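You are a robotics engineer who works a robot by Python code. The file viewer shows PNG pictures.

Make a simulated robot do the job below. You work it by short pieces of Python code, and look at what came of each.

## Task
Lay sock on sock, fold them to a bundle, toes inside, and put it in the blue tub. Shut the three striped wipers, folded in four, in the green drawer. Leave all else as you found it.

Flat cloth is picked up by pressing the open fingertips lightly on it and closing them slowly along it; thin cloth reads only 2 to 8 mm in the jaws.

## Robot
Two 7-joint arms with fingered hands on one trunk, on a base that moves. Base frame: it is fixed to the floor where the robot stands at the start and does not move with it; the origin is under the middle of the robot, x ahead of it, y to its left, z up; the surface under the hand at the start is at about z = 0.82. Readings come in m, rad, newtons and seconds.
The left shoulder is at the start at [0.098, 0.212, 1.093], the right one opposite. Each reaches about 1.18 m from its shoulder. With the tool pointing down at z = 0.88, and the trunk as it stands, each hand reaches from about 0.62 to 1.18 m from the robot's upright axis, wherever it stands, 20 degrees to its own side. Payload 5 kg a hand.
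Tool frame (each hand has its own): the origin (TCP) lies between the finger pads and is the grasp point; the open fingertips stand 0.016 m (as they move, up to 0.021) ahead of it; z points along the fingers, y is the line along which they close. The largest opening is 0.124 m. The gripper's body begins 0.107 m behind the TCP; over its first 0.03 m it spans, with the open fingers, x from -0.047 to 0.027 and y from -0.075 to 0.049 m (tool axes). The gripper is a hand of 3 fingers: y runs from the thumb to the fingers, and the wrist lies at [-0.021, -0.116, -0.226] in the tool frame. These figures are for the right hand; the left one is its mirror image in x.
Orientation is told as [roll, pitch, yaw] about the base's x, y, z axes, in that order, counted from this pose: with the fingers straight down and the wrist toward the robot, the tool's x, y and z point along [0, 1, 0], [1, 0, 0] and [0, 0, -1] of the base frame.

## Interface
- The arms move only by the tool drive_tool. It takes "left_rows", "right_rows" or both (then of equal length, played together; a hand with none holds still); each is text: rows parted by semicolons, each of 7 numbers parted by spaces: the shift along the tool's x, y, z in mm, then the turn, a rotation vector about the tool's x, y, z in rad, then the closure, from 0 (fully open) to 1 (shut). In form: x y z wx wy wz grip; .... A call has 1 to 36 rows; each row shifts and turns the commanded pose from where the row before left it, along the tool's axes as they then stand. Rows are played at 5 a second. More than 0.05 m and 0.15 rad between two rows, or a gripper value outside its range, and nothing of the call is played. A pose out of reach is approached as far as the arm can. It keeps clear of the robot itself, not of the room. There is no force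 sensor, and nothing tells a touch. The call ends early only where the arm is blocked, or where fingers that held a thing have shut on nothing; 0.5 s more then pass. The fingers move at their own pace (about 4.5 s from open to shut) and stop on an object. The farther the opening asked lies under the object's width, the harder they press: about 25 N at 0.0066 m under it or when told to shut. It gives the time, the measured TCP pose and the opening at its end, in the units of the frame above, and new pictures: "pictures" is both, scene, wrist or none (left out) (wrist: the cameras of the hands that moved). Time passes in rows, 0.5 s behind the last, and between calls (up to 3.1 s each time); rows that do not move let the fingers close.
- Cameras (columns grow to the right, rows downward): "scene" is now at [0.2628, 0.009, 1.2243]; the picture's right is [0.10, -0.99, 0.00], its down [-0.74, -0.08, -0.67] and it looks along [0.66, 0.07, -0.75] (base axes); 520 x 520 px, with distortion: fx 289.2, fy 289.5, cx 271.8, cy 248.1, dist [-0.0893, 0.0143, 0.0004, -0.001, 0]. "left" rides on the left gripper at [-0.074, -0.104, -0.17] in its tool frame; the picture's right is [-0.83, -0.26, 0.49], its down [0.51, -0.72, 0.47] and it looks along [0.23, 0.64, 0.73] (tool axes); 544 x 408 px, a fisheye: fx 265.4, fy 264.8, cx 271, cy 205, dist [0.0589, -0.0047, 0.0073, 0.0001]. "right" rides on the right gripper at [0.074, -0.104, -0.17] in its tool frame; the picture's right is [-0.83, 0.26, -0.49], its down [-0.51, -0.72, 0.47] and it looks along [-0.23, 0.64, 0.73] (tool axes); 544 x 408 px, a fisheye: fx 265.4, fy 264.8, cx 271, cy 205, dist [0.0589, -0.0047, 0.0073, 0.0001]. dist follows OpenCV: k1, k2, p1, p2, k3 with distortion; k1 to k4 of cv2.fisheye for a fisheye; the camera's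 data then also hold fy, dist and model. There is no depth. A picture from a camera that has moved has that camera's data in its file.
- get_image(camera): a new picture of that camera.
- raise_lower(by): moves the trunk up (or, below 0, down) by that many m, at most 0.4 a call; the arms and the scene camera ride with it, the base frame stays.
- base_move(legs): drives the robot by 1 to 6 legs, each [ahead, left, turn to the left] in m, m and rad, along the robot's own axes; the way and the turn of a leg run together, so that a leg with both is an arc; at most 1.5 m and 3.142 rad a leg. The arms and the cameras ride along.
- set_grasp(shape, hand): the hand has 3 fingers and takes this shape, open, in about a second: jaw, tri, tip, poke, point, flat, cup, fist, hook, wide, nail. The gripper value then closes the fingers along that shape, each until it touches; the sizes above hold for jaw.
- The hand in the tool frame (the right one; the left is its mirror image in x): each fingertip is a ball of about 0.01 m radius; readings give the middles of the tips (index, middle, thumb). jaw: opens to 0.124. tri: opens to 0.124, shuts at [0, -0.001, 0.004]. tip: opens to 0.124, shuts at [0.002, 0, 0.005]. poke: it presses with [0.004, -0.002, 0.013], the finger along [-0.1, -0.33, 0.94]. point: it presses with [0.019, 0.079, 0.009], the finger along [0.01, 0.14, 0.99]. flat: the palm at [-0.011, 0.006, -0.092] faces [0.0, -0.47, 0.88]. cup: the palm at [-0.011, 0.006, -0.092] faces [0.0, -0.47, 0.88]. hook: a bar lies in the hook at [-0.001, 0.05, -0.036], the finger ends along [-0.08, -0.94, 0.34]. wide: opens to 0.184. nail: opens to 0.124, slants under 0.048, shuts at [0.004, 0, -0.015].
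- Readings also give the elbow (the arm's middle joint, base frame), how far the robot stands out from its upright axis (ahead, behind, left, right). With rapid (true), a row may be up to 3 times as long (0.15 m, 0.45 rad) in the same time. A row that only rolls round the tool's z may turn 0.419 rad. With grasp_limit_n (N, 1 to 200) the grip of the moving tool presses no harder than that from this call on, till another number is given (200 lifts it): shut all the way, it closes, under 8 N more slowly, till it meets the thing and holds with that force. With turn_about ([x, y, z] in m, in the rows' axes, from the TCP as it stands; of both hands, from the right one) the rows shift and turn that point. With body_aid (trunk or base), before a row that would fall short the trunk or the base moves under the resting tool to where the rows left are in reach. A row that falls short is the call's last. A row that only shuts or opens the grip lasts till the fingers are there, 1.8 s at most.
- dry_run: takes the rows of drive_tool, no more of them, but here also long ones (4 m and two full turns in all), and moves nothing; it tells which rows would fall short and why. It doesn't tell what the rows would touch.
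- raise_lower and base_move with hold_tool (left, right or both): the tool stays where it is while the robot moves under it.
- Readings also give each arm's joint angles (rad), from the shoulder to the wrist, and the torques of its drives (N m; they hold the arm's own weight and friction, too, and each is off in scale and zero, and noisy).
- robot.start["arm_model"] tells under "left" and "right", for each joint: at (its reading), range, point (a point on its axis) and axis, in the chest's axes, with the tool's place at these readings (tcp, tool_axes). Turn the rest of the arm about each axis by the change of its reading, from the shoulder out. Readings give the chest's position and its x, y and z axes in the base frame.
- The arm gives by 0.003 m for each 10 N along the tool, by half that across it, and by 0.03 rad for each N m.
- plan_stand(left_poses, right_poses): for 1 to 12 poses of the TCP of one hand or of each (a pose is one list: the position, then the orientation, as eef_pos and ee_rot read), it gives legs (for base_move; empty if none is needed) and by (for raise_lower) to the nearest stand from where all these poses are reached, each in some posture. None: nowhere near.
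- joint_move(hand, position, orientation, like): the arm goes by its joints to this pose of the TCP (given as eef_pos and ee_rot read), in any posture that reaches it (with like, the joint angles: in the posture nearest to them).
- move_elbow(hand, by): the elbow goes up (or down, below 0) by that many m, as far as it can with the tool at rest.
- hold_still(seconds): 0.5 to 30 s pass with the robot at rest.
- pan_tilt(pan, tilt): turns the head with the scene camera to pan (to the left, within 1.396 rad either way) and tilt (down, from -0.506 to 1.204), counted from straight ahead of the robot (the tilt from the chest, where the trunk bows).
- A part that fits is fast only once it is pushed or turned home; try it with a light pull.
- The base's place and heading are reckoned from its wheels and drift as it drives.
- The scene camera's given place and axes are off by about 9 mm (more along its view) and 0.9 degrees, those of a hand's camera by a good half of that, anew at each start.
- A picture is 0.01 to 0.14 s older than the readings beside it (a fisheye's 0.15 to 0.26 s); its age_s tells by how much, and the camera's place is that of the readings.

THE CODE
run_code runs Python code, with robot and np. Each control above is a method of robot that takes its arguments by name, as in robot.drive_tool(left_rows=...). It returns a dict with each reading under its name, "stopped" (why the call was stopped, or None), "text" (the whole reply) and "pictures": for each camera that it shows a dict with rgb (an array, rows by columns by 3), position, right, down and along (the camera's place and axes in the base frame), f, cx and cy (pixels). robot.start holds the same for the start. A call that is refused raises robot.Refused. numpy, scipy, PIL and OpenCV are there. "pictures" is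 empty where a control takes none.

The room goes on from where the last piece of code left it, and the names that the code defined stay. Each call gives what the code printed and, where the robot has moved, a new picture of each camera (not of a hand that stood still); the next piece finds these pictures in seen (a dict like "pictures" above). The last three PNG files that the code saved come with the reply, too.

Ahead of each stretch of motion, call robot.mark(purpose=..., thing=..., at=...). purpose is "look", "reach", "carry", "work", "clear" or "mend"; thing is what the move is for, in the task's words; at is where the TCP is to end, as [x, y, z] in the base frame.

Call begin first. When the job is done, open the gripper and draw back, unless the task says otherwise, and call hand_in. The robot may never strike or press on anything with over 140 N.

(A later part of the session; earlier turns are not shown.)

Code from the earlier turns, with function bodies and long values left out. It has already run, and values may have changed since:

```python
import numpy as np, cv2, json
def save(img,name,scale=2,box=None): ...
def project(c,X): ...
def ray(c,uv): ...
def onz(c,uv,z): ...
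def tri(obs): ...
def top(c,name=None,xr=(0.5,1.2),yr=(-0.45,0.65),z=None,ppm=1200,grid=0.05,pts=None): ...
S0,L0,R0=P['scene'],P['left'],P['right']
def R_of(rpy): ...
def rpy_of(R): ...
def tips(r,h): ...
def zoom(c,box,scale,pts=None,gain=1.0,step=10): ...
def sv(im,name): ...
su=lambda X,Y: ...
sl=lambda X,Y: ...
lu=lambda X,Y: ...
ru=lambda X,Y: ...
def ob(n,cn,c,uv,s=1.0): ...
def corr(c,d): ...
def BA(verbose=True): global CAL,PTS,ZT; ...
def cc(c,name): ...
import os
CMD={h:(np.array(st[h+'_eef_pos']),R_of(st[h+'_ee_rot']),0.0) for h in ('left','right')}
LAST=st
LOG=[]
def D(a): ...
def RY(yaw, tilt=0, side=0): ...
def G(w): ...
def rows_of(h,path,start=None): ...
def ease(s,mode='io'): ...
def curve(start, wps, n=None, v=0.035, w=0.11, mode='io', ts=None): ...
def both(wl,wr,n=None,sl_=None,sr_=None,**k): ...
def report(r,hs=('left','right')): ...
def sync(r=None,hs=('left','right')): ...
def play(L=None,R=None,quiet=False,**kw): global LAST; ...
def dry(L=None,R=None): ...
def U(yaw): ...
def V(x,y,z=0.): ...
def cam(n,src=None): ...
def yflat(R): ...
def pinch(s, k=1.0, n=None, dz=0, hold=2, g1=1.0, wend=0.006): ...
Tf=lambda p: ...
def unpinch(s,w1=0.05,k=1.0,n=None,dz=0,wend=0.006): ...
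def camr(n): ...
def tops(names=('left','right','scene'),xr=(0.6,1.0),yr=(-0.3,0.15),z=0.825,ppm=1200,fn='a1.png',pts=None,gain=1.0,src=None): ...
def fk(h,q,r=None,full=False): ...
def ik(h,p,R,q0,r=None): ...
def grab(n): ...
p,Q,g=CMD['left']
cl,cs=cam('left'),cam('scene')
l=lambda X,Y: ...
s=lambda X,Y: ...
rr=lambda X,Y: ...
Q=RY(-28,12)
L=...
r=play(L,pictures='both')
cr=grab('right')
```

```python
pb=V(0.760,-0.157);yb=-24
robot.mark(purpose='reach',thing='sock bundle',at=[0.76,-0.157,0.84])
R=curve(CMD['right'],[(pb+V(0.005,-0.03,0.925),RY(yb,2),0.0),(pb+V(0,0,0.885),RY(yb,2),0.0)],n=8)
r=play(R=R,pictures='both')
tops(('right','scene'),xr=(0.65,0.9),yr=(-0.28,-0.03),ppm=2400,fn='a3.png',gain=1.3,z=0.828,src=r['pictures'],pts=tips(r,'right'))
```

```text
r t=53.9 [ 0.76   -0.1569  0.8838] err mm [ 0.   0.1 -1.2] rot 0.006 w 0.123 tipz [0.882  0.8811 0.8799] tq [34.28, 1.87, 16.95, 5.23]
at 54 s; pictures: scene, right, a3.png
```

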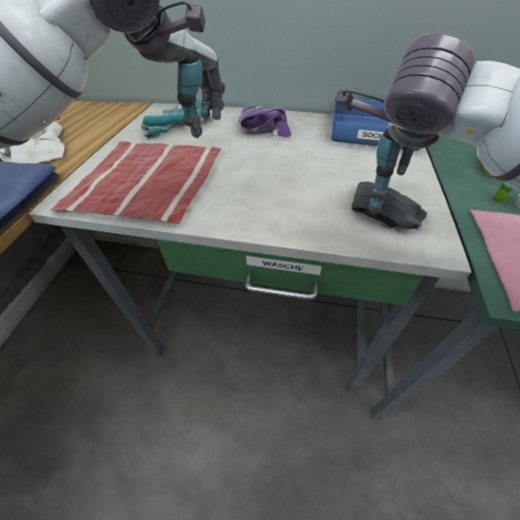

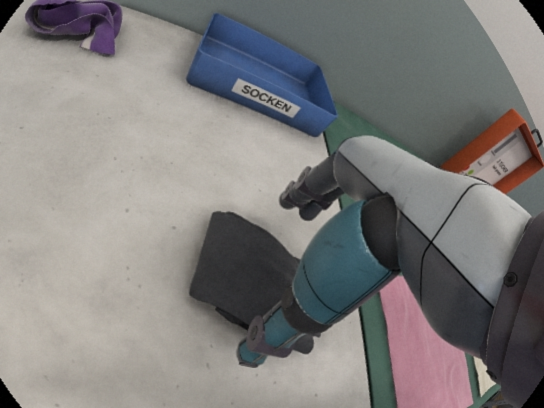

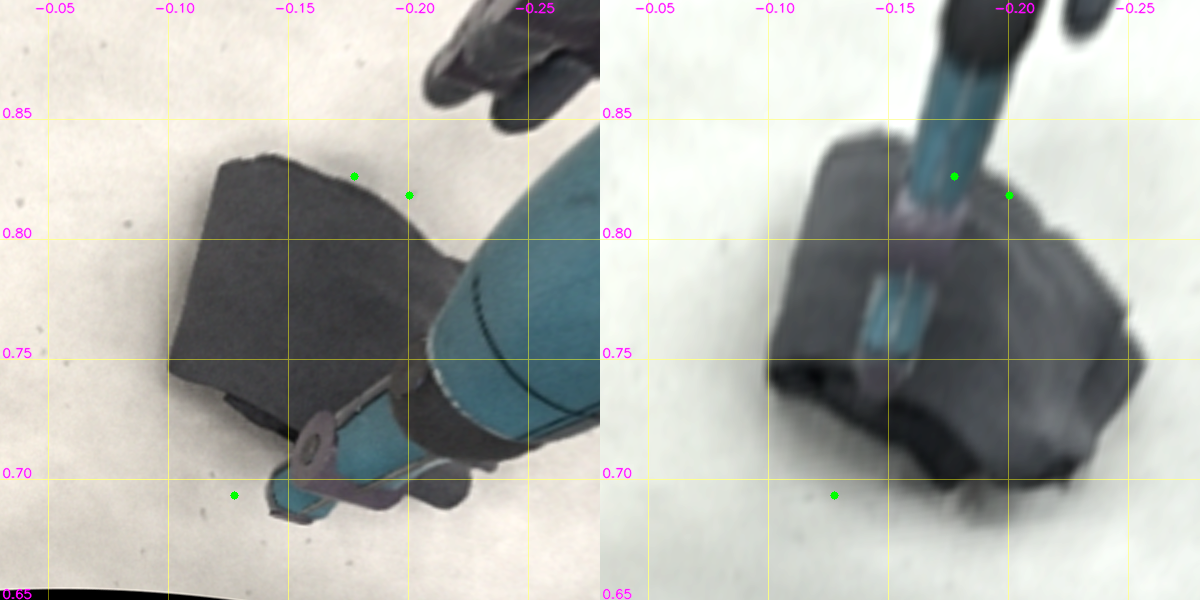

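```python
pb=V(0.772,-0.164);yb=-27
R=curve(CMD['right'],[(pb+V(0,0,0.865),RY(yb,2),0.0),(pb+V(0,0,0.8395),RY(yb,2),0.0)],n=4)
r=play(R=R)
R=pinch(CMD['right'],0,g1=G(0.04),hold=1)
r=play(R=R,pictures='both',grasp_limit_n=12)
print(r['right_fingertips'])
sv(np.hstack([zoom(camr('scene'),(330,140,440,250),6,gain=1.5),zoom(camr('right'),(170,180,350,345),4,gain=1.7)]),'a2.png')
```

```text
r t=55.0 [ 0.7715 -0.1646  0.8382] err mm [-0.5 -0.6 -1.3] rot 0.005 w 0.123 tipz [0.8361 0.8353 0.8344] tq [34.97, 1.6, 16.55, 5.8]
r t=60.1 [ 0.772 -0.164  0.839] err mm [ 0.   0.  -0.5] rot 0.004 w 0.0345 tipz [0.8357 0.8358 0.8364] tq [34.96, 1.21, 16.26, 5.58]
[[0.0079, 0.0258, 0.0042], [-0.0151, 0.0256, 0.0041], [-0.0002, -0.0218, 0.0018]]
at 60 s; pictures: scene, right, a2.png
```

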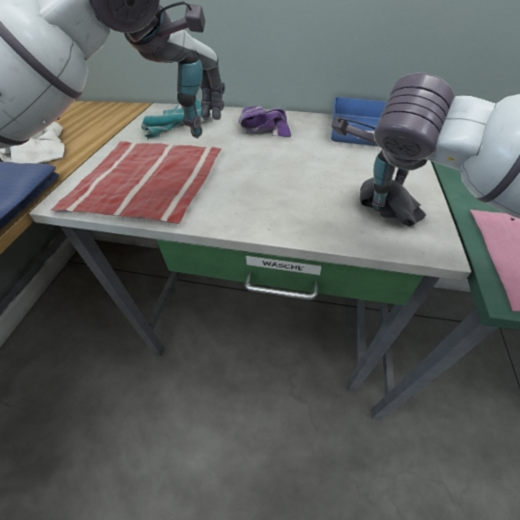

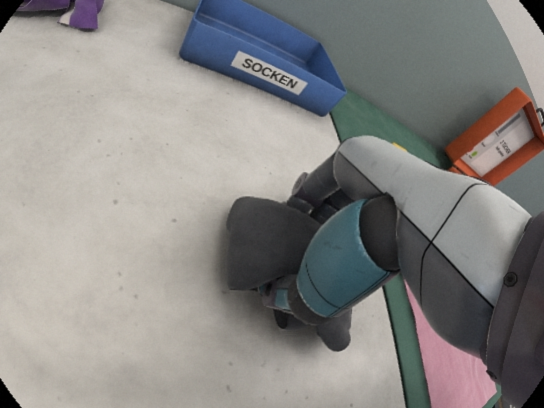

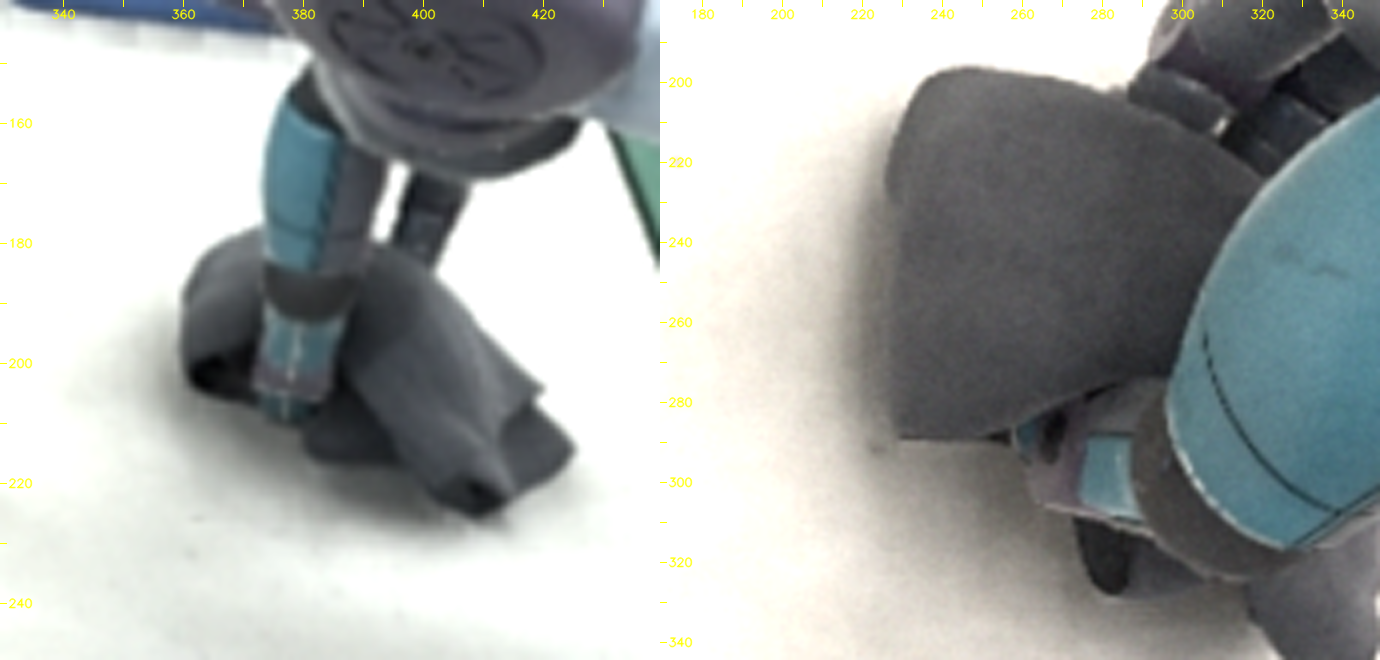

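```python
robot.mark(purpose='carry',thing='sock bundle to the blue tub',at=[1.113,-0.197,0.845])
R=pinch(CMD['right'],0,g1=G(0.026),hold=1)
R+=curve(R[-1],[(pb+V(0.003,0,0.87),None,None),(pb+V(0.04,-0.004,0.93),RY(-23,2),None)],n=7)
r=play(R=R,pictures='both');cl=grab('left')
sv(np.hstack([zoom(camr('scene'),(350,100,460,210),6,gain=1.5),zoom(camr('right'),(170,180,350,345),4,gain=1.7)]),'a2.png')
sv(zoom(cl,(400,0,544,180),4,gain=1.5),'a1.png')
```

```text
r t=62.9 [ 0.8122 -0.1679  0.9293] err mm [ 0.2  0.1 -0.7] rot 0.003 w 0.0226 tipz [0.9254 0.9246 0.9254] tq [37.2, 0.66, 17.19, 4.94]
at 63 s; pictures: scene, right, a2.png, a1.png
```

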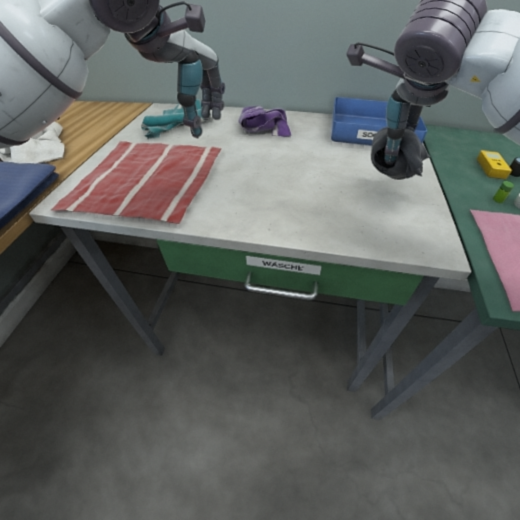

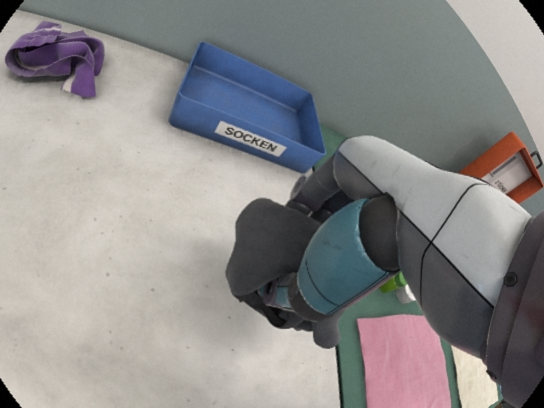

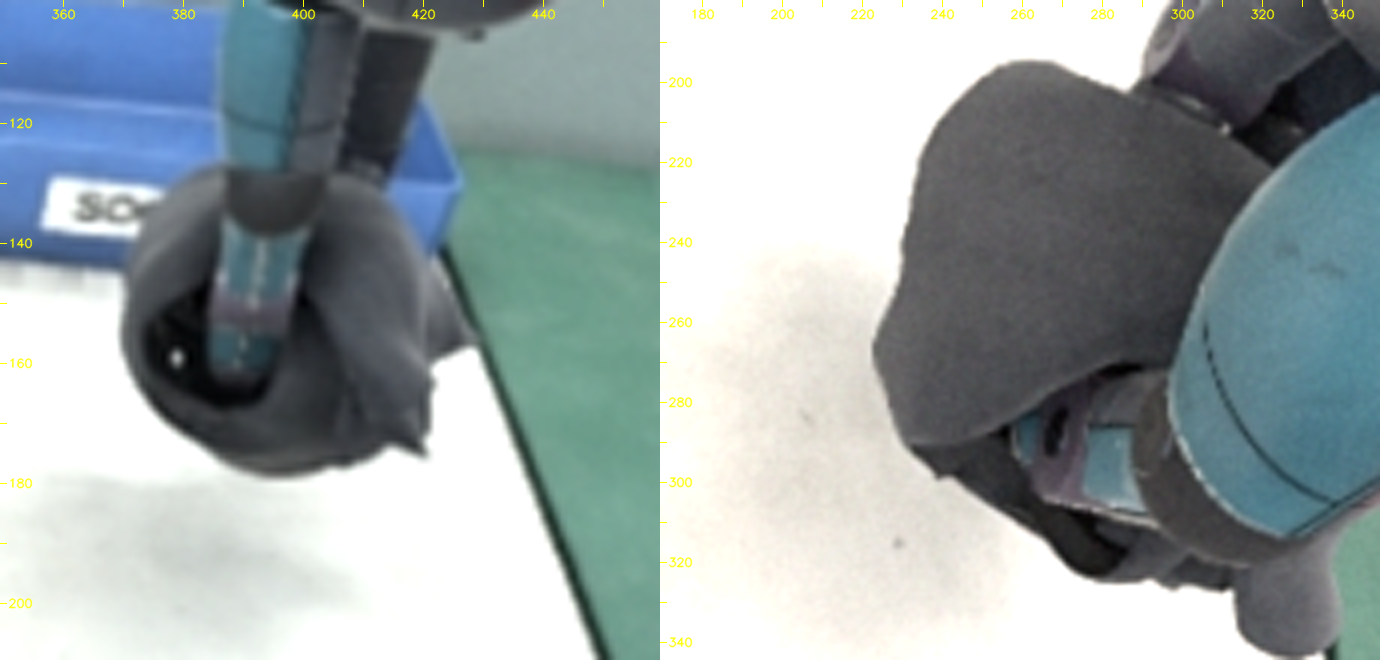

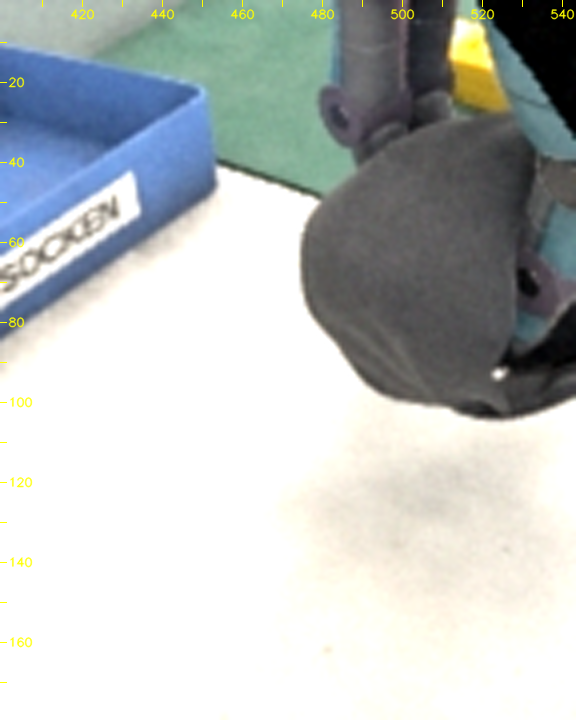

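```python
tops(('right','scene'),xr=(0.98,1.28),yr=(-0.38,-0.02),ppm=2000,fn='a3.png',z=0.881,pts=[PTS[k] for k in ('tubFL','tubFR','tubNL','tubNR')])
pt=V(1.115,-0.195)
R=curve(CMD['right'],[(V(0.95,-0.18,0.968),RY(-18,3),None),(pt+V(-0.02,0,0.955),RY(-13,4),None),(pt+V(0,0,0.90),RY(-12,4),None),(pt+V(0,0,0.846),RY(-12,4),None)],n=20)
r=dry(R=R)
```

```text
every row is in reach
right fingertips at the last pose, as now bent (base frame): [[1.139, -0.191, 0.842], [1.132, -0.214, 0.842], [1.096, -0.191, 0.841]]
at 64 s; pictures: scene, a3.png
```

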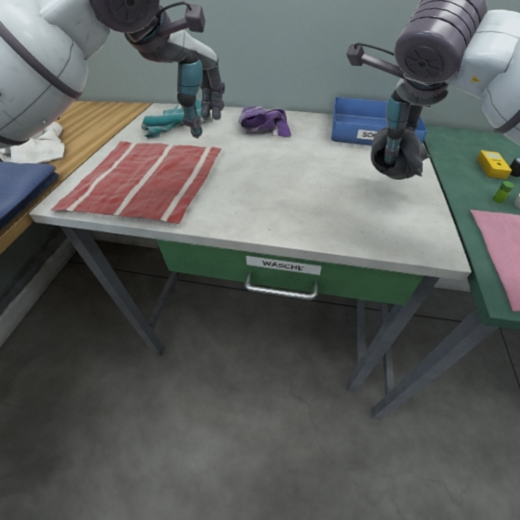

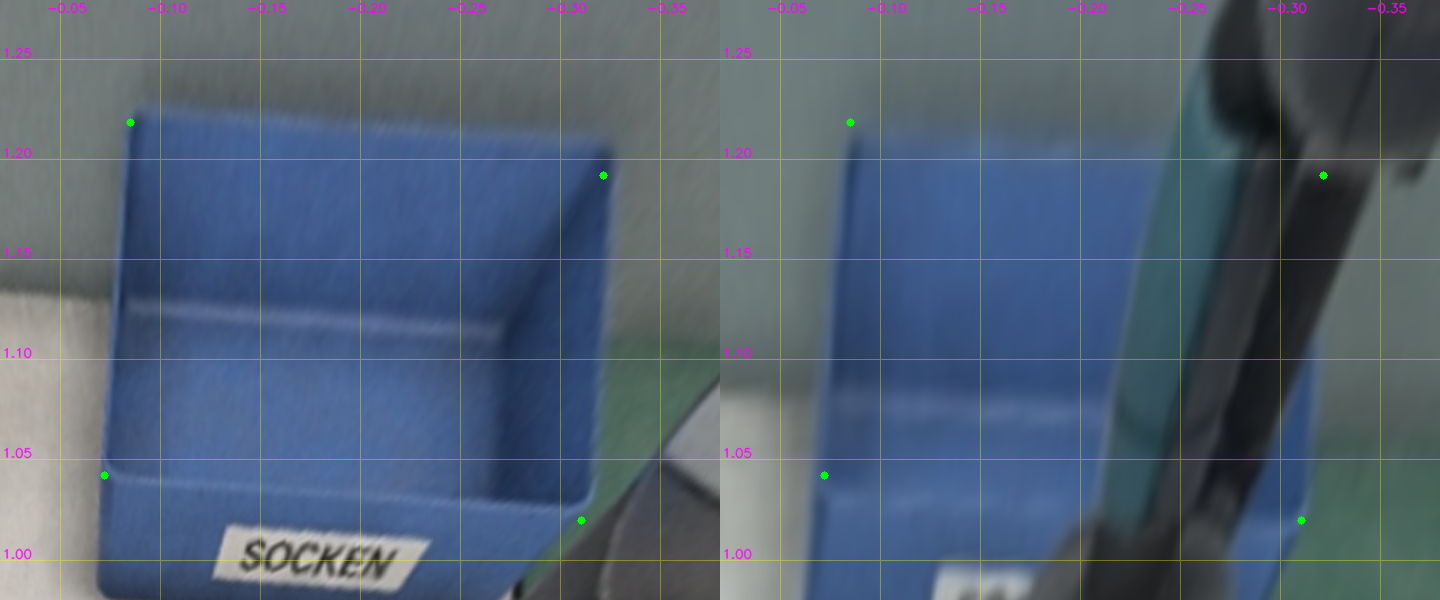

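```python
pt=V(1.120,-0.188)
R=curve(CMD['right'],[(V(0.95,-0.177,0.968),RY(-18,3),None),(pt+V(-0.02,0,0.955),RY(-12,4),None),(pt+V(0,0,0.90),RY(-10,4),None),(pt+V(0,0,0.848),RY(-10,4),None)],n=21)
r=play(R=R,pictures='both');cl=grab('left')
sv(np.hstack([zoom(camr('scene'),(320,60,440,170),6,gain=1.5),zoom(camr('right'),(170,180,350,345),4,gain=1.7)]),'a2.png')
sv(zoom(cl,(310,0,470,110),5,gain=1.5),'a1.png')
```

```text
r t=68.3 [ 1.1202 -0.1882  0.847 ] err mm [ 0.2 -0.2 -1. ] rot 0.005 w 0.0226 tipz [0.844  0.8432 0.8423] tq [52.6, 0.2, 10.55, 7.11]
at 68 s; pictures: scene, right, a2.png, a1.png
```

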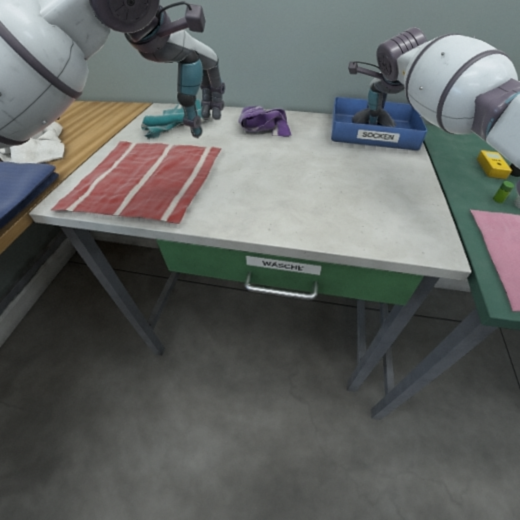

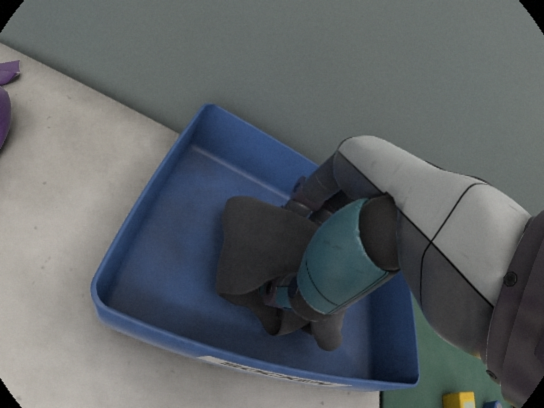

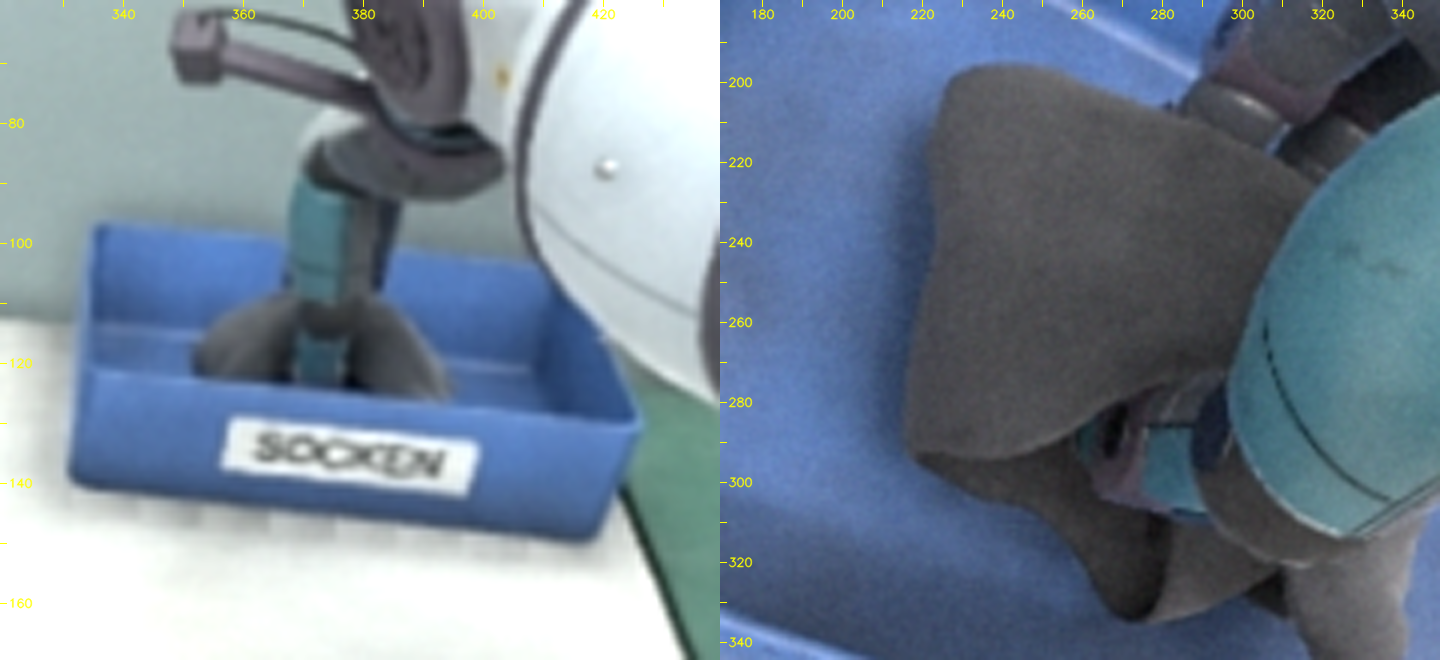

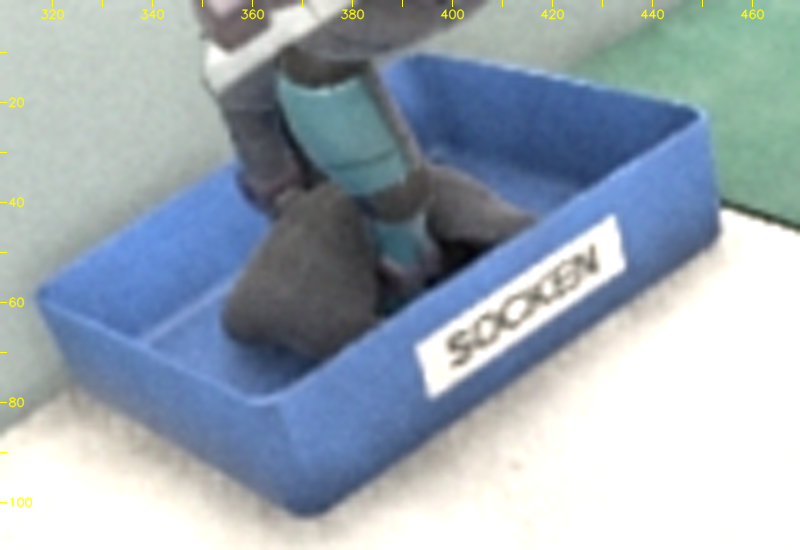

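```python
robot.mark(purpose='clear',thing='sock bundle in the tub',at=[1.09,-0.19,0.96])
R=unpinch(CMD['right'],0.105,k=0,n=16)
R+=[R[-1]]
R+=curve(R[-1],[(pt+V(0,0,0.90),None,None),(pt+V(-0.03,0,0.965),None,None)],n=6)
r=play(R=R,pictures='both',grasp_limit_n=200);cl=grab('left')
sv(np.hstack([zoom(camr('scene'),(320,60,440,170),6,gain=1.5),zoom(camr('right'),(150,180,330,345),4,gain=1.7)]),'a2.png')
sv(zoom(cl,(310,0,470,110),5,gain=1.5),'a1.png')
```

```text
r t=76.2 [ 1.0892 -0.1883  0.965 ] err mm [-0.8 -0.3  0. ] rot 0.003 w 0.1076 tipz [0.9644 0.964  0.9564] tq [50.75, -0.74, 13.35, 6.23]
at 76 s; pictures: scene, right, a2.png, a1.png
```

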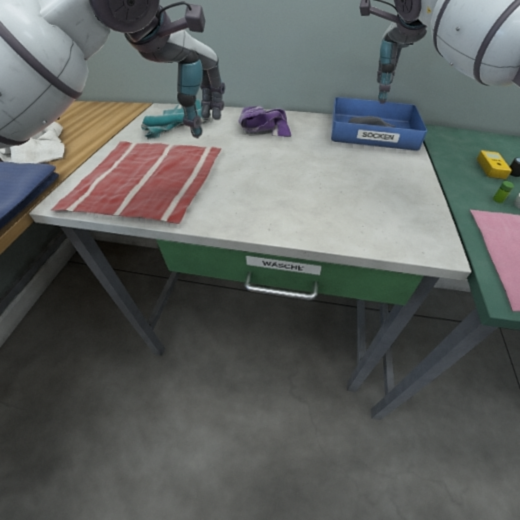

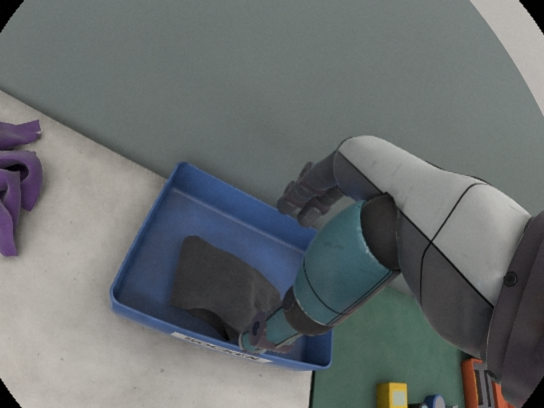

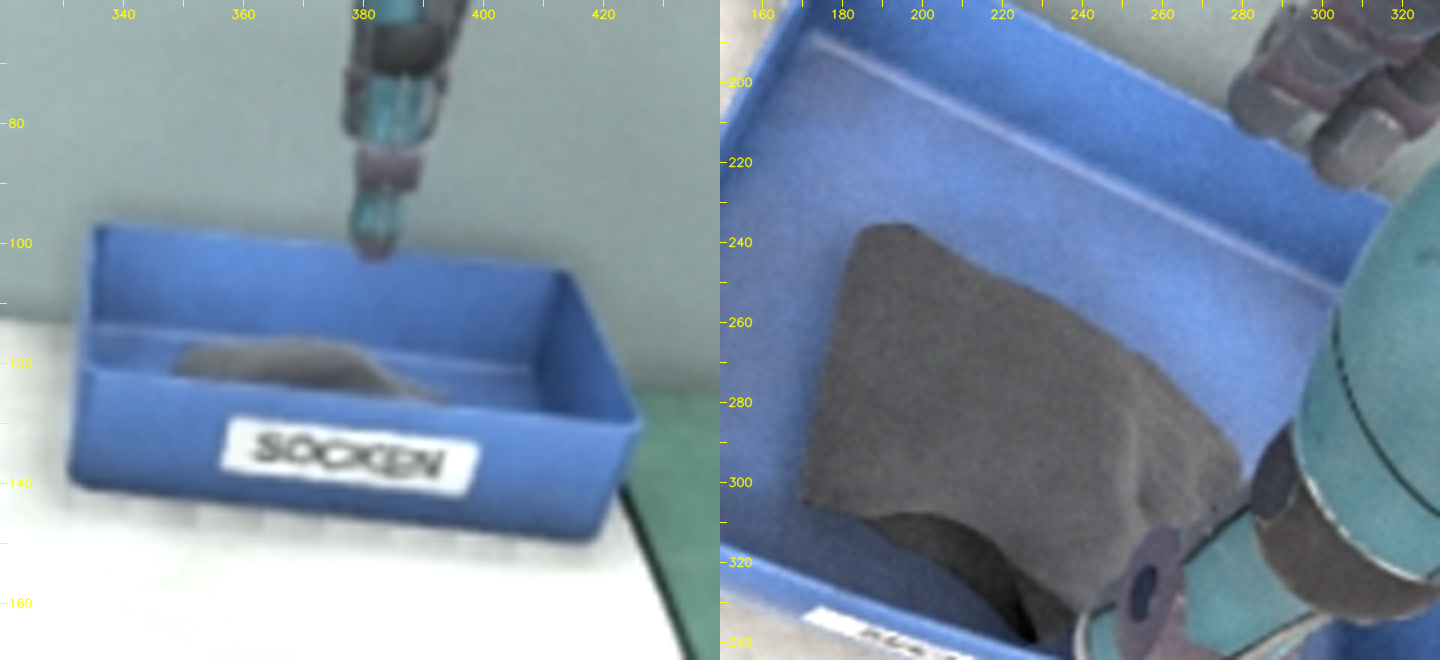

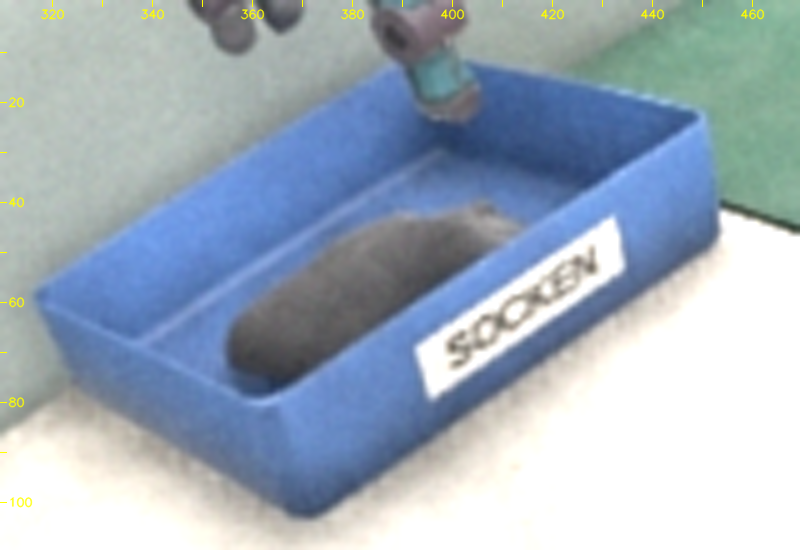

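```python
cl=grab('left');cs=cam('scene')
a=top(cs,'tmp.png',z=0.822,xr=(0.62,1.25),yr=(0.0,0.62),ppm=1300);b=top(cl,'tmp.png',z=0.822,xr=(0.62,1.25),yr=(0.0,0.62),ppm=1300);os.remove('tmp.png')
sv(np.hstack([a,b]),'a1.png')
ql=LAST['left_joint angles'];qr=LAST['right_joint angles'];qn=np.array(qr);qn[4]+=np.pi;qn[5]*=-1;qn[6]+=np.pi
print(ql,qr)
def t(h,q,nm,p,Q):
    a=ik(h,p,Q,q);print(h[0],nm,p,a[0].round(2),round(a[1],3),round(a[2],2))
t('right',qr,'red',V(0.818,0.272,0.84),RY(-3.5,2));t('right',qr,'red up',V(0.818,0.272,1.0),RY(-3.5,2))
t('right',qr,'lay',V(0.83,-0.24,0.85),RY(-4,30));t('left',ql,'lay',V(0.845,-0.02,0.85),RY(-4,30));t('left',ql,'red',V(0.83,0.49,0.835),RY(-4,2))
for x in (0.4,0.45,0.5,0.55):
    t('left',ql,'drawer',V(x,0.1,0.70),RY(-90,0))
    t('left',ql,'drawer',V(x,0.1,0.70),RY(-90,30))
    t('left',ql,'drawer hi',V(x,0.0,0.98),RY(-90,0))
for x in (0.95,1.0,1.05):
    t('left',ql,'strip',V(x,-0.13,0.835),RY(-90,0));t('right',qn,'strip',V(x,-0.13,0.835),RY(90,0))
```

```text
[1.902, 0.86, -0.955, 1.904, 1.038, -1.492, 0.707] [2.213, 0.382, -1.34, 0.88, -2.164, 1.196, -2.436]
r red [0.818 0.272 0.84 ] [ 2.07 -0.02 -1.46  1.37 -2.39  1.55 -1.73] 0.0 0.0
r red up [0.818 0.272 1.   ] [ 2.28 -0.04 -1.38  1.33 -2.21  1.64 -1.8 ] 0.0 0.0
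r lay [ 0.83 -0.24  0.85] [ 2.23  1.03 -1.82  2.07 -2.86  1.08 -1.56] 0.003 0.02
l lay [ 0.845 -0.02   0.85 ] [ 1.67  0.51 -1.16  1.94  0.1  -1.36  1.17] 0.0 0.0
l red [0.83  0.49  0.835] [ 1.67  1.19 -0.94  1.63  1.17 -1.06  0.34] 0.0 0.0
l drawer [0.4 0.1 0.7] [ 1.45  1.14 -1.26  2.5   1.29 -0.95 -0.33] 0.0 0.0
l drawer [0.4 0.1 0.7] [ 0.4   0.76 -0.12  2.35  1.7  -1.17 -1.04] 0.0 0.0
l drawer hi [0.4  0.   0.98] [ 1.86  0.69 -0.84  2.51  1.7  -1.45  0.19] 0.0 0.0
l drawer [0.45 0.1  0.7 ] [ 1.45  1.09 -1.19  2.39  1.37 -1.   -0.42] 0.0 0.0
l drawer [0.45 0.1  0.7 ] [ 0.55  0.79 -0.22  2.25  1.74 -1.14 -1.03] 0.0 0.0
l drawer hi [0.45 0.   0.98] [ 1.83  0.68 -0.83  2.4   1.69 -1.47  0.08] 0.0 0.0
l drawer [0.5 0.1 0.7] [ 1.44  1.03 -1.12  2.27  1.44 -1.06 -0.49] 0.0 0.0
l drawer [0.5 0.1 0.7] [ 0.69  0.78 -0.29  2.15  1.76 -1.16 -1.04] 0.0 0.0
l drawer hi [0.5  0.   0.98] [ 1.82  0.66 -0.83  2.28  1.68 -1.49 -0.03] 0.0 0.0
l drawer [0.55 0.1  0.7 ] [ 1.44  0.96 -1.06  2.15  1.48 -1.12 -0.57] 0.0 0.0
l drawer [0.55 0.1  0.7 ] [ 0.8   0.74 -0.34  2.04  1.78 -1.19 -1.05] 0.0 0.0
l drawer hi [0.55 0.   0.98] [ 1.82  0.63 -0.83  2.16  1.67 -1.52 -0.13] 0.0 0.0
l strip [ 0.95  -0.13   0.835] [ 1.98 -0.05 -0.84  0.58  1.39 -1.44 -1.08] 0.0 0.0
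r strip [ 0.95  -0.13   0.835] [ 1.94  0.36 -0.95  0.81  1.63 -1.54 -1.2 ] 0.0 0.0
l strip [ 1.    -0.13   0.835] [ 2.11 -0.19 -0.77  0.16  1.37 -1.37 -1.32] 0.016 0.05
r strip [ 1.    -0.13   0.835] [ 2.12  0.1  -0.87  0.16  1.52 -1.57 -1.54] 0.001 0.0
l strip [ 1.05  -0.13   0.835] [ 2.12 -0.17 -0.96  0.16  1.56 -1.28 -1.34] 0.045 0.12
r strip [ 1.05  -0.13   0.835] [ 2.14  0.1  -1.17  0.16  1.82 -1.47 -1.55] 0.03 0.08
at 76 s; pictures: a1.png
```

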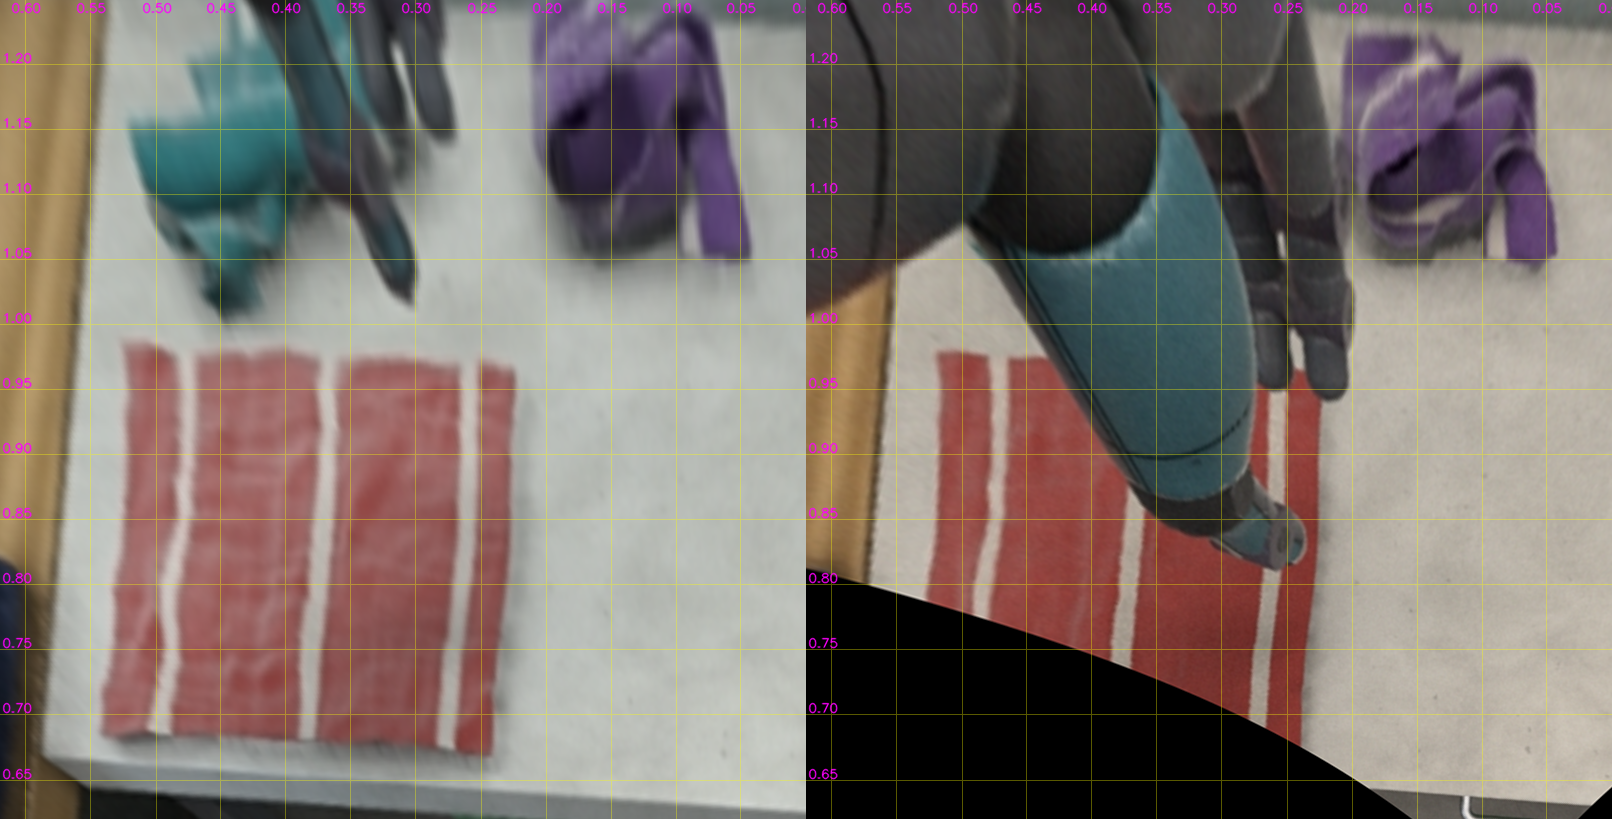

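```python
qa=ik('right',V(0.82,-0.15,1.0),RY(0,15),qr)[0]
qn=qa.copy();qn[4]+=np.pi;qn[5]*=-1;qn[6]+=np.pi
qb=ik('right',V(0.81,0.22,0.95),RY(-3,5),qn)[0]
print(qa,qb)
for s in np.linspace(0,1,11):
    p,Q,pts,ax=fk('right',qa+(qb-qa)*s,full=True);print(round(s,1),p,Q[:,2],pts[5],pts[3])
```

```text
[ 2.1459  0.8469 -1.2843  1.9913 -2.3183  1.4017 -2.0248] [ 2.1771  0.0901 -1.3841  1.5265  0.8074 -1.6494  1.3836]
0.0 [ 0.82 -0.15  1.  ] [ 0.2588 -0.     -0.9659] [ 0.6499 -0.1713  1.1878] [ 0.4413 -0.5472  1.0807]
0.1 [ 0.7876 -0.001   1.0117] [ 0.0342  0.545  -0.8377] [ 0.664  -0.1385  1.1862] [ 0.4657 -0.5203  1.0802]
0.2 [0.7477 0.1137 1.0746] [-0.1903  0.8994 -0.3933] [ 0.6758 -0.1041  1.1844] [ 0.4881 -0.4916  1.0799]
0.3 [0.7335 0.1807 1.1644] [-0.2065  0.9593  0.1924] [ 0.6852 -0.0683  1.1825] [ 0.5082 -0.4613  1.0799]
0.4 [0.76   0.2057 1.2432] [0.0606 0.7637 0.6427] [ 0.692  -0.0312  1.1803] [ 0.5259 -0.4295  1.0801]
0.5 [0.8177 0.206  1.2793] [0.4961 0.4522 0.7412] [0.6961 0.007  1.1781] [ 0.5412 -0.3965  1.0805]
0.6 [0.8809 0.2004 1.2603] [0.8722 0.1726 0.4576] [0.6974 0.0459 1.1756] [ 0.5539 -0.3624  1.0811]
0.7 [0.9219 0.2001 1.195 ] [ 0.9987  0.0074 -0.0507] [0.696  0.0855 1.1731] [ 0.564  -0.3275  1.0819]
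0.8 [0.9237 0.207  1.1059] [ 0.8331 -0.0431 -0.5515] [0.6916 0.1255 1.1703] [ 0.5715 -0.2919  1.0828]
0.9 [0.8835 0.2161 1.0176] [ 0.4782 -0.0277 -0.8778] [0.6843 0.1656 1.1675] [ 0.5762 -0.2558  1.0838]
1.0 [0.81 0.22 0.95] [ 0.087  -0.0046 -0.9962] [0.674  0.2056 1.1644] [ 0.5782 -0.2195  1.0849]
at 76 s; pictures: none, as the robot has not moved
```

```python
s0,l0=cc(S0,'scene'),cc(L0,'left')
sv(np.vstack([zoom(s0,(150,230,430,315),5,gain=1.4)]),'a1.png')
hr=None
for r_ in LOG:
    if abs(r_['time']-19.1)<0.2 and 'right' in r_['pictures']: hr=cc(r_['pictures']['right'],'right')
sv(zoom(hr,(30,110,160,260),5,gain=1.2),'a2.png')
print('bar L',tri([(s0,(745/3,60+685/3)),(l0,lu(1318,1153))]))
print('bar R',tri([(s0,(942/3,60+712/3)),(l0,lu(1640,975))]))
print('root L',tri([(s0,(750/3,60+645/3)),(l0,lu(1266,1068))]))
print('root R',tri([(s0,(946/3,60+668/3)),(l0,lu(1593,885))]))
print('front BL',tri([(s0,(510/3,60+632/3)),(l0,lu(812,1285))]))
```

```text
bar L (array([0.6037, 0.0993, 0.7151]), [0.0004, 0.0004])
bar R (array([ 0.5942, -0.0349,  0.7151]), [0.0022, 0.0022])
root L (array([0.6385, 0.1002, 0.7152]), [0.0006, 0.0006])
root R (array([ 0.6282, -0.0381,  0.7206]), [0.0005, 0.0005])
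front BL (array([0.6525, 0.2925, 0.6848]), [0.0002, 0.0002])
at 76 s; pictures: a1.png, a2.png
```

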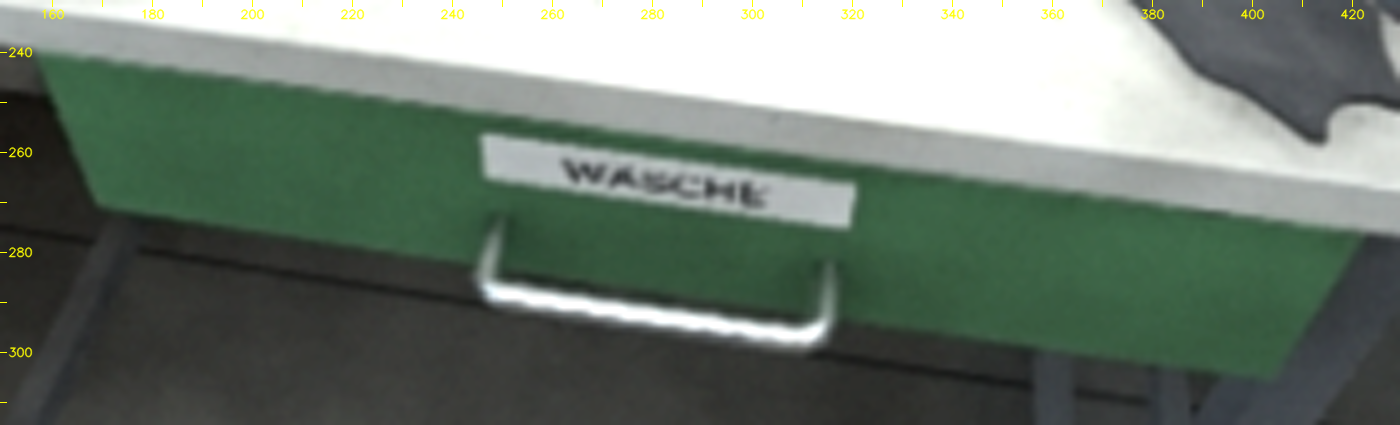

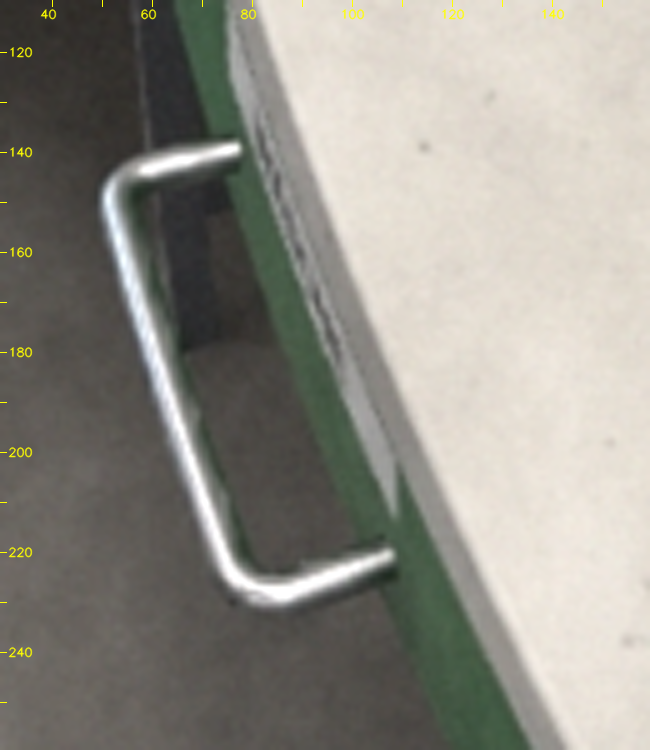

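```python
TY=-4.1;ex=U(TY);ey=U(TY+90)
bar=V(0.597,0.032,0.717)
for h,yaw,tilt in (('left',-20,55),('left',-30,45),('left',-10,45),('right',15,55),('right',25,45)):
    Q=RY(yaw,tilt);g=bar+Q[:,2]*0.012
    path=curve(CMD[h],[(V(0.6,0.03,0.95),RY(yaw,tilt*0.6),None)],n=8)
    path+=curve(path[-1],[(g-Q[:,2]*0.07,Q,None),(g,Q,None)],n=8)
    path+=curve(path[-1],[(g-ex*0.30,Q,None)],n=15,mode='lin')
    print(h,yaw,tilt);r=robot.dry_run(**{h+'_rows':rows_of(h,path)});print(r['text'].split('\n')[0])
```

```text
left -20 55
left hand would fall short: row 7, 8, 9, 10, 11, 12, 13, 14, 19, 20, 21, 22, 23, 24, 25, 26, 27, 28, 29, 30, 31 (row 7: joint 4 at its end (1 is at the shoulder); short by 0.027 m and 0.052 rad; the last pose is in reach with the trunk moved by 0.05 m; with body_aid the robot looks for a place from which the rows are in reach)
left -30 45
left hand would fall short: row 8, 9, 10, 11, 12, 13, 14, 18, 19, 20, 21, 22, 23, 24, 25, 26, 27, 28, 29, 30, 31 (row 8: joint 4 at its end (1 is at the shoulder); short by 0.02 m and 0.035 rad; the last pose is in reach with the trunk moved by 0.1 m; with body_aid the robot looks for a place from which the rows are in reach)
left -10 45
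left hand would fall short: row 7, 8, 9, 10, 11, 12, 13, 14, 18, 19, 20, 21, 22, 23, 24, 25, 26, 27, 28, 29, 30, 31 (row 7: joint 4 at its end (1 is at the shoulder); short by 0.015 m and 0.017 rad; the last pose is in reach with the trunk moved by 0.05 m; with body_aid the robot looks for a place from which the rows are in reach)
right 15 55
right hand would fall short: row 8, 9, 10, 11, 12, 13, 14, 15, 16, 17, 18, 19, 20, 21, 22, 23, 24, 25, 26, 27, 28, 29, 30, 31 (row 8: joint 4, 5 at its end (1 is at the shoulder); short by 0.023 m and 0.035 rad; another posture of the arm reaches the last pose; with body_aid the robot looks for a place from which the rows are in reach)
right 25 45
right hand would fall short: row 8, 9, 10, 11, 12, 13, 14, 15, 16, 17, 18, 19, 20, 21, 22, 23, 24, 25, 26, 27, 28, 29, 30, 31 (row 8: joint 4 at its end (1 is at the shoulder); short by 0.005 m and 0.0 rad; the last pose is in reach with the trunk moved by 0.05 m; with body_aid the robot looks for a place from which the rows are in reach)
at 76 s; pictures: scene
```

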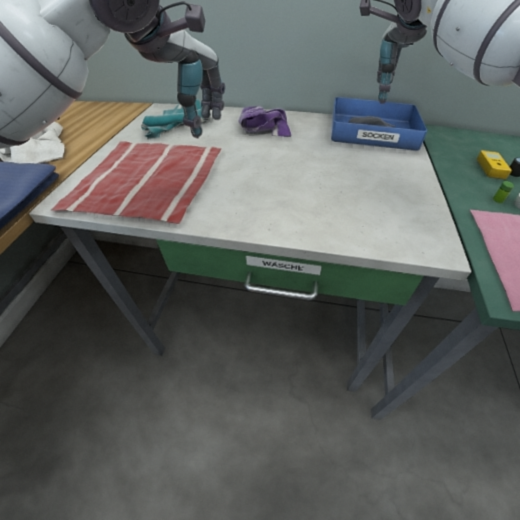

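```python
def pose(p,Q): return [float(x) for x in np.r_[p,rpy_of(Q)]]
Q=RY(-20,50);g=bar+Q[:,2]*0.012
hp=[pose(g-Q[:,2]*0.06,Q),pose(g,Q),pose(g-ex*0.12,Q),pose(g-ex*0.25,Q),pose(g-ex*0.25-Q[:,2]*0.04,Q)]
dp=[pose(V(0.48,0.1,0.71),RY(-94)),pose(V(0.47,-0.1,0.71),RY(-94)),pose(V(0.48,0.25,0.88),RY(-94))]
tp=[pose(V(1.03,0.44,0.835),RY(0,10)),pose(V(0.83,0.49,0.835),RY(-4,2)),pose(V(0.82,0.2,0.835),RY(-94))]
rp=[pose(V(1.07,0.06,0.84),RY(10,10)),pose(V(0.818,0.272,0.84),RY(-4,2)),pose(V(0.9,0.0,0.85),RY(-4,-25))]
for nm,a in (('handle',dict(left_poses=hp)),('h+d',dict(left_poses=hp+dp)),('all',dict(left_poses=hp+dp+tp,right_poses=rp)),('d+t',dict(left_poses=dp+tp,right_poses=rp))):
    r=robot.plan_stand(**a);print(nm,r['text'])
```

```text
handle legs: []
by: 0.1
h+d legs: []
by: 0.1
all legs: [[0.15, 0.0, 0.0], [0.0, 0.0, 0.262]]
by: 0.1
d+t legs: [[0.075, 0.075, 0.0], [0.0, 0.0, 0.262]]
by: -0.1
at 76 s; pictures: scene
```

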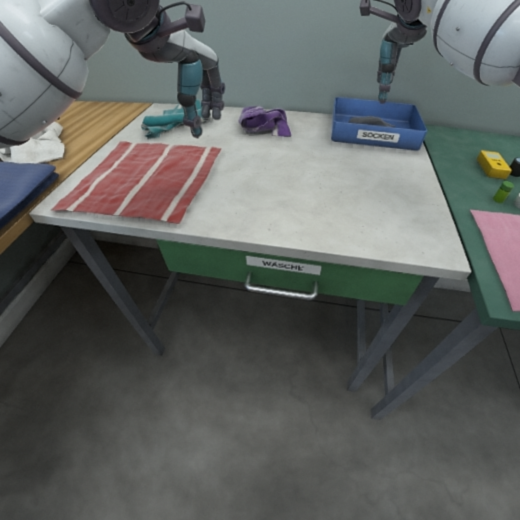

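```python
yw=-3.3
pl=V(0.830,0.491);pr=V(0.818,0.272)
L,R=both([(pl+V(0,-0.04,0.93),RY(yw,2),G(0.05)),(pl+V(0,0,0.885),RY(yw,2),G(0.05))],
         [(V(0.95,-0.05,0.965),RY(-5,3),G(0.08)),(pr+V(0.01,-0.05,0.925),RY(yw,2),G(0.055)),(pr+V(0,0,0.885),RY(yw,2),G(0.05))],v=0.036)
print(len(L));dry(L,R)
robot.mark(purpose='reach',thing='red striped wiper',at=[0.83,0.491,0.833])
r=play(L,R,pictures='both')
T=np.r_[tips(r,'left'),tips(r,'right')]
tops(('left','right','scene'),xr=(0.62,1.04),yr=(0.18,0.58),ppm=1400,z=0.822,src=r['pictures'],pts=T)
```

```text
16
every row is in reach
left fingertips at the last pose, as now bent (base frame): [[0.864, 0.48, 0.882], [0.866, 0.505, 0.882], [0.794, 0.493, 0.88]]
right fingertips at the last pose, as now bent (base frame): [[0.881, 0.277, 0.882], [0.879, 0.252, 0.882], [0.754, 0.275, 0.879]]
l t=79.8 [0.8295 0.4916 0.8848] err mm [-0.5  0.6 -0.2] rot 0.007 w 0.0499 tipz [0.8811 0.881  0.8797] tq [34.15, 21.33, 18.02, 3.43]
r t=79.8 [0.8176 0.2725 0.8847] err mm [-0.4  0.5 -0.3] rot 0.005 w 0.0499 tipz [0.8803 0.8811 0.88  ] tq [42.03, -0.97, 16.86, 5.46]
at 80 s; pictures: scene, right, left, a1.png
```

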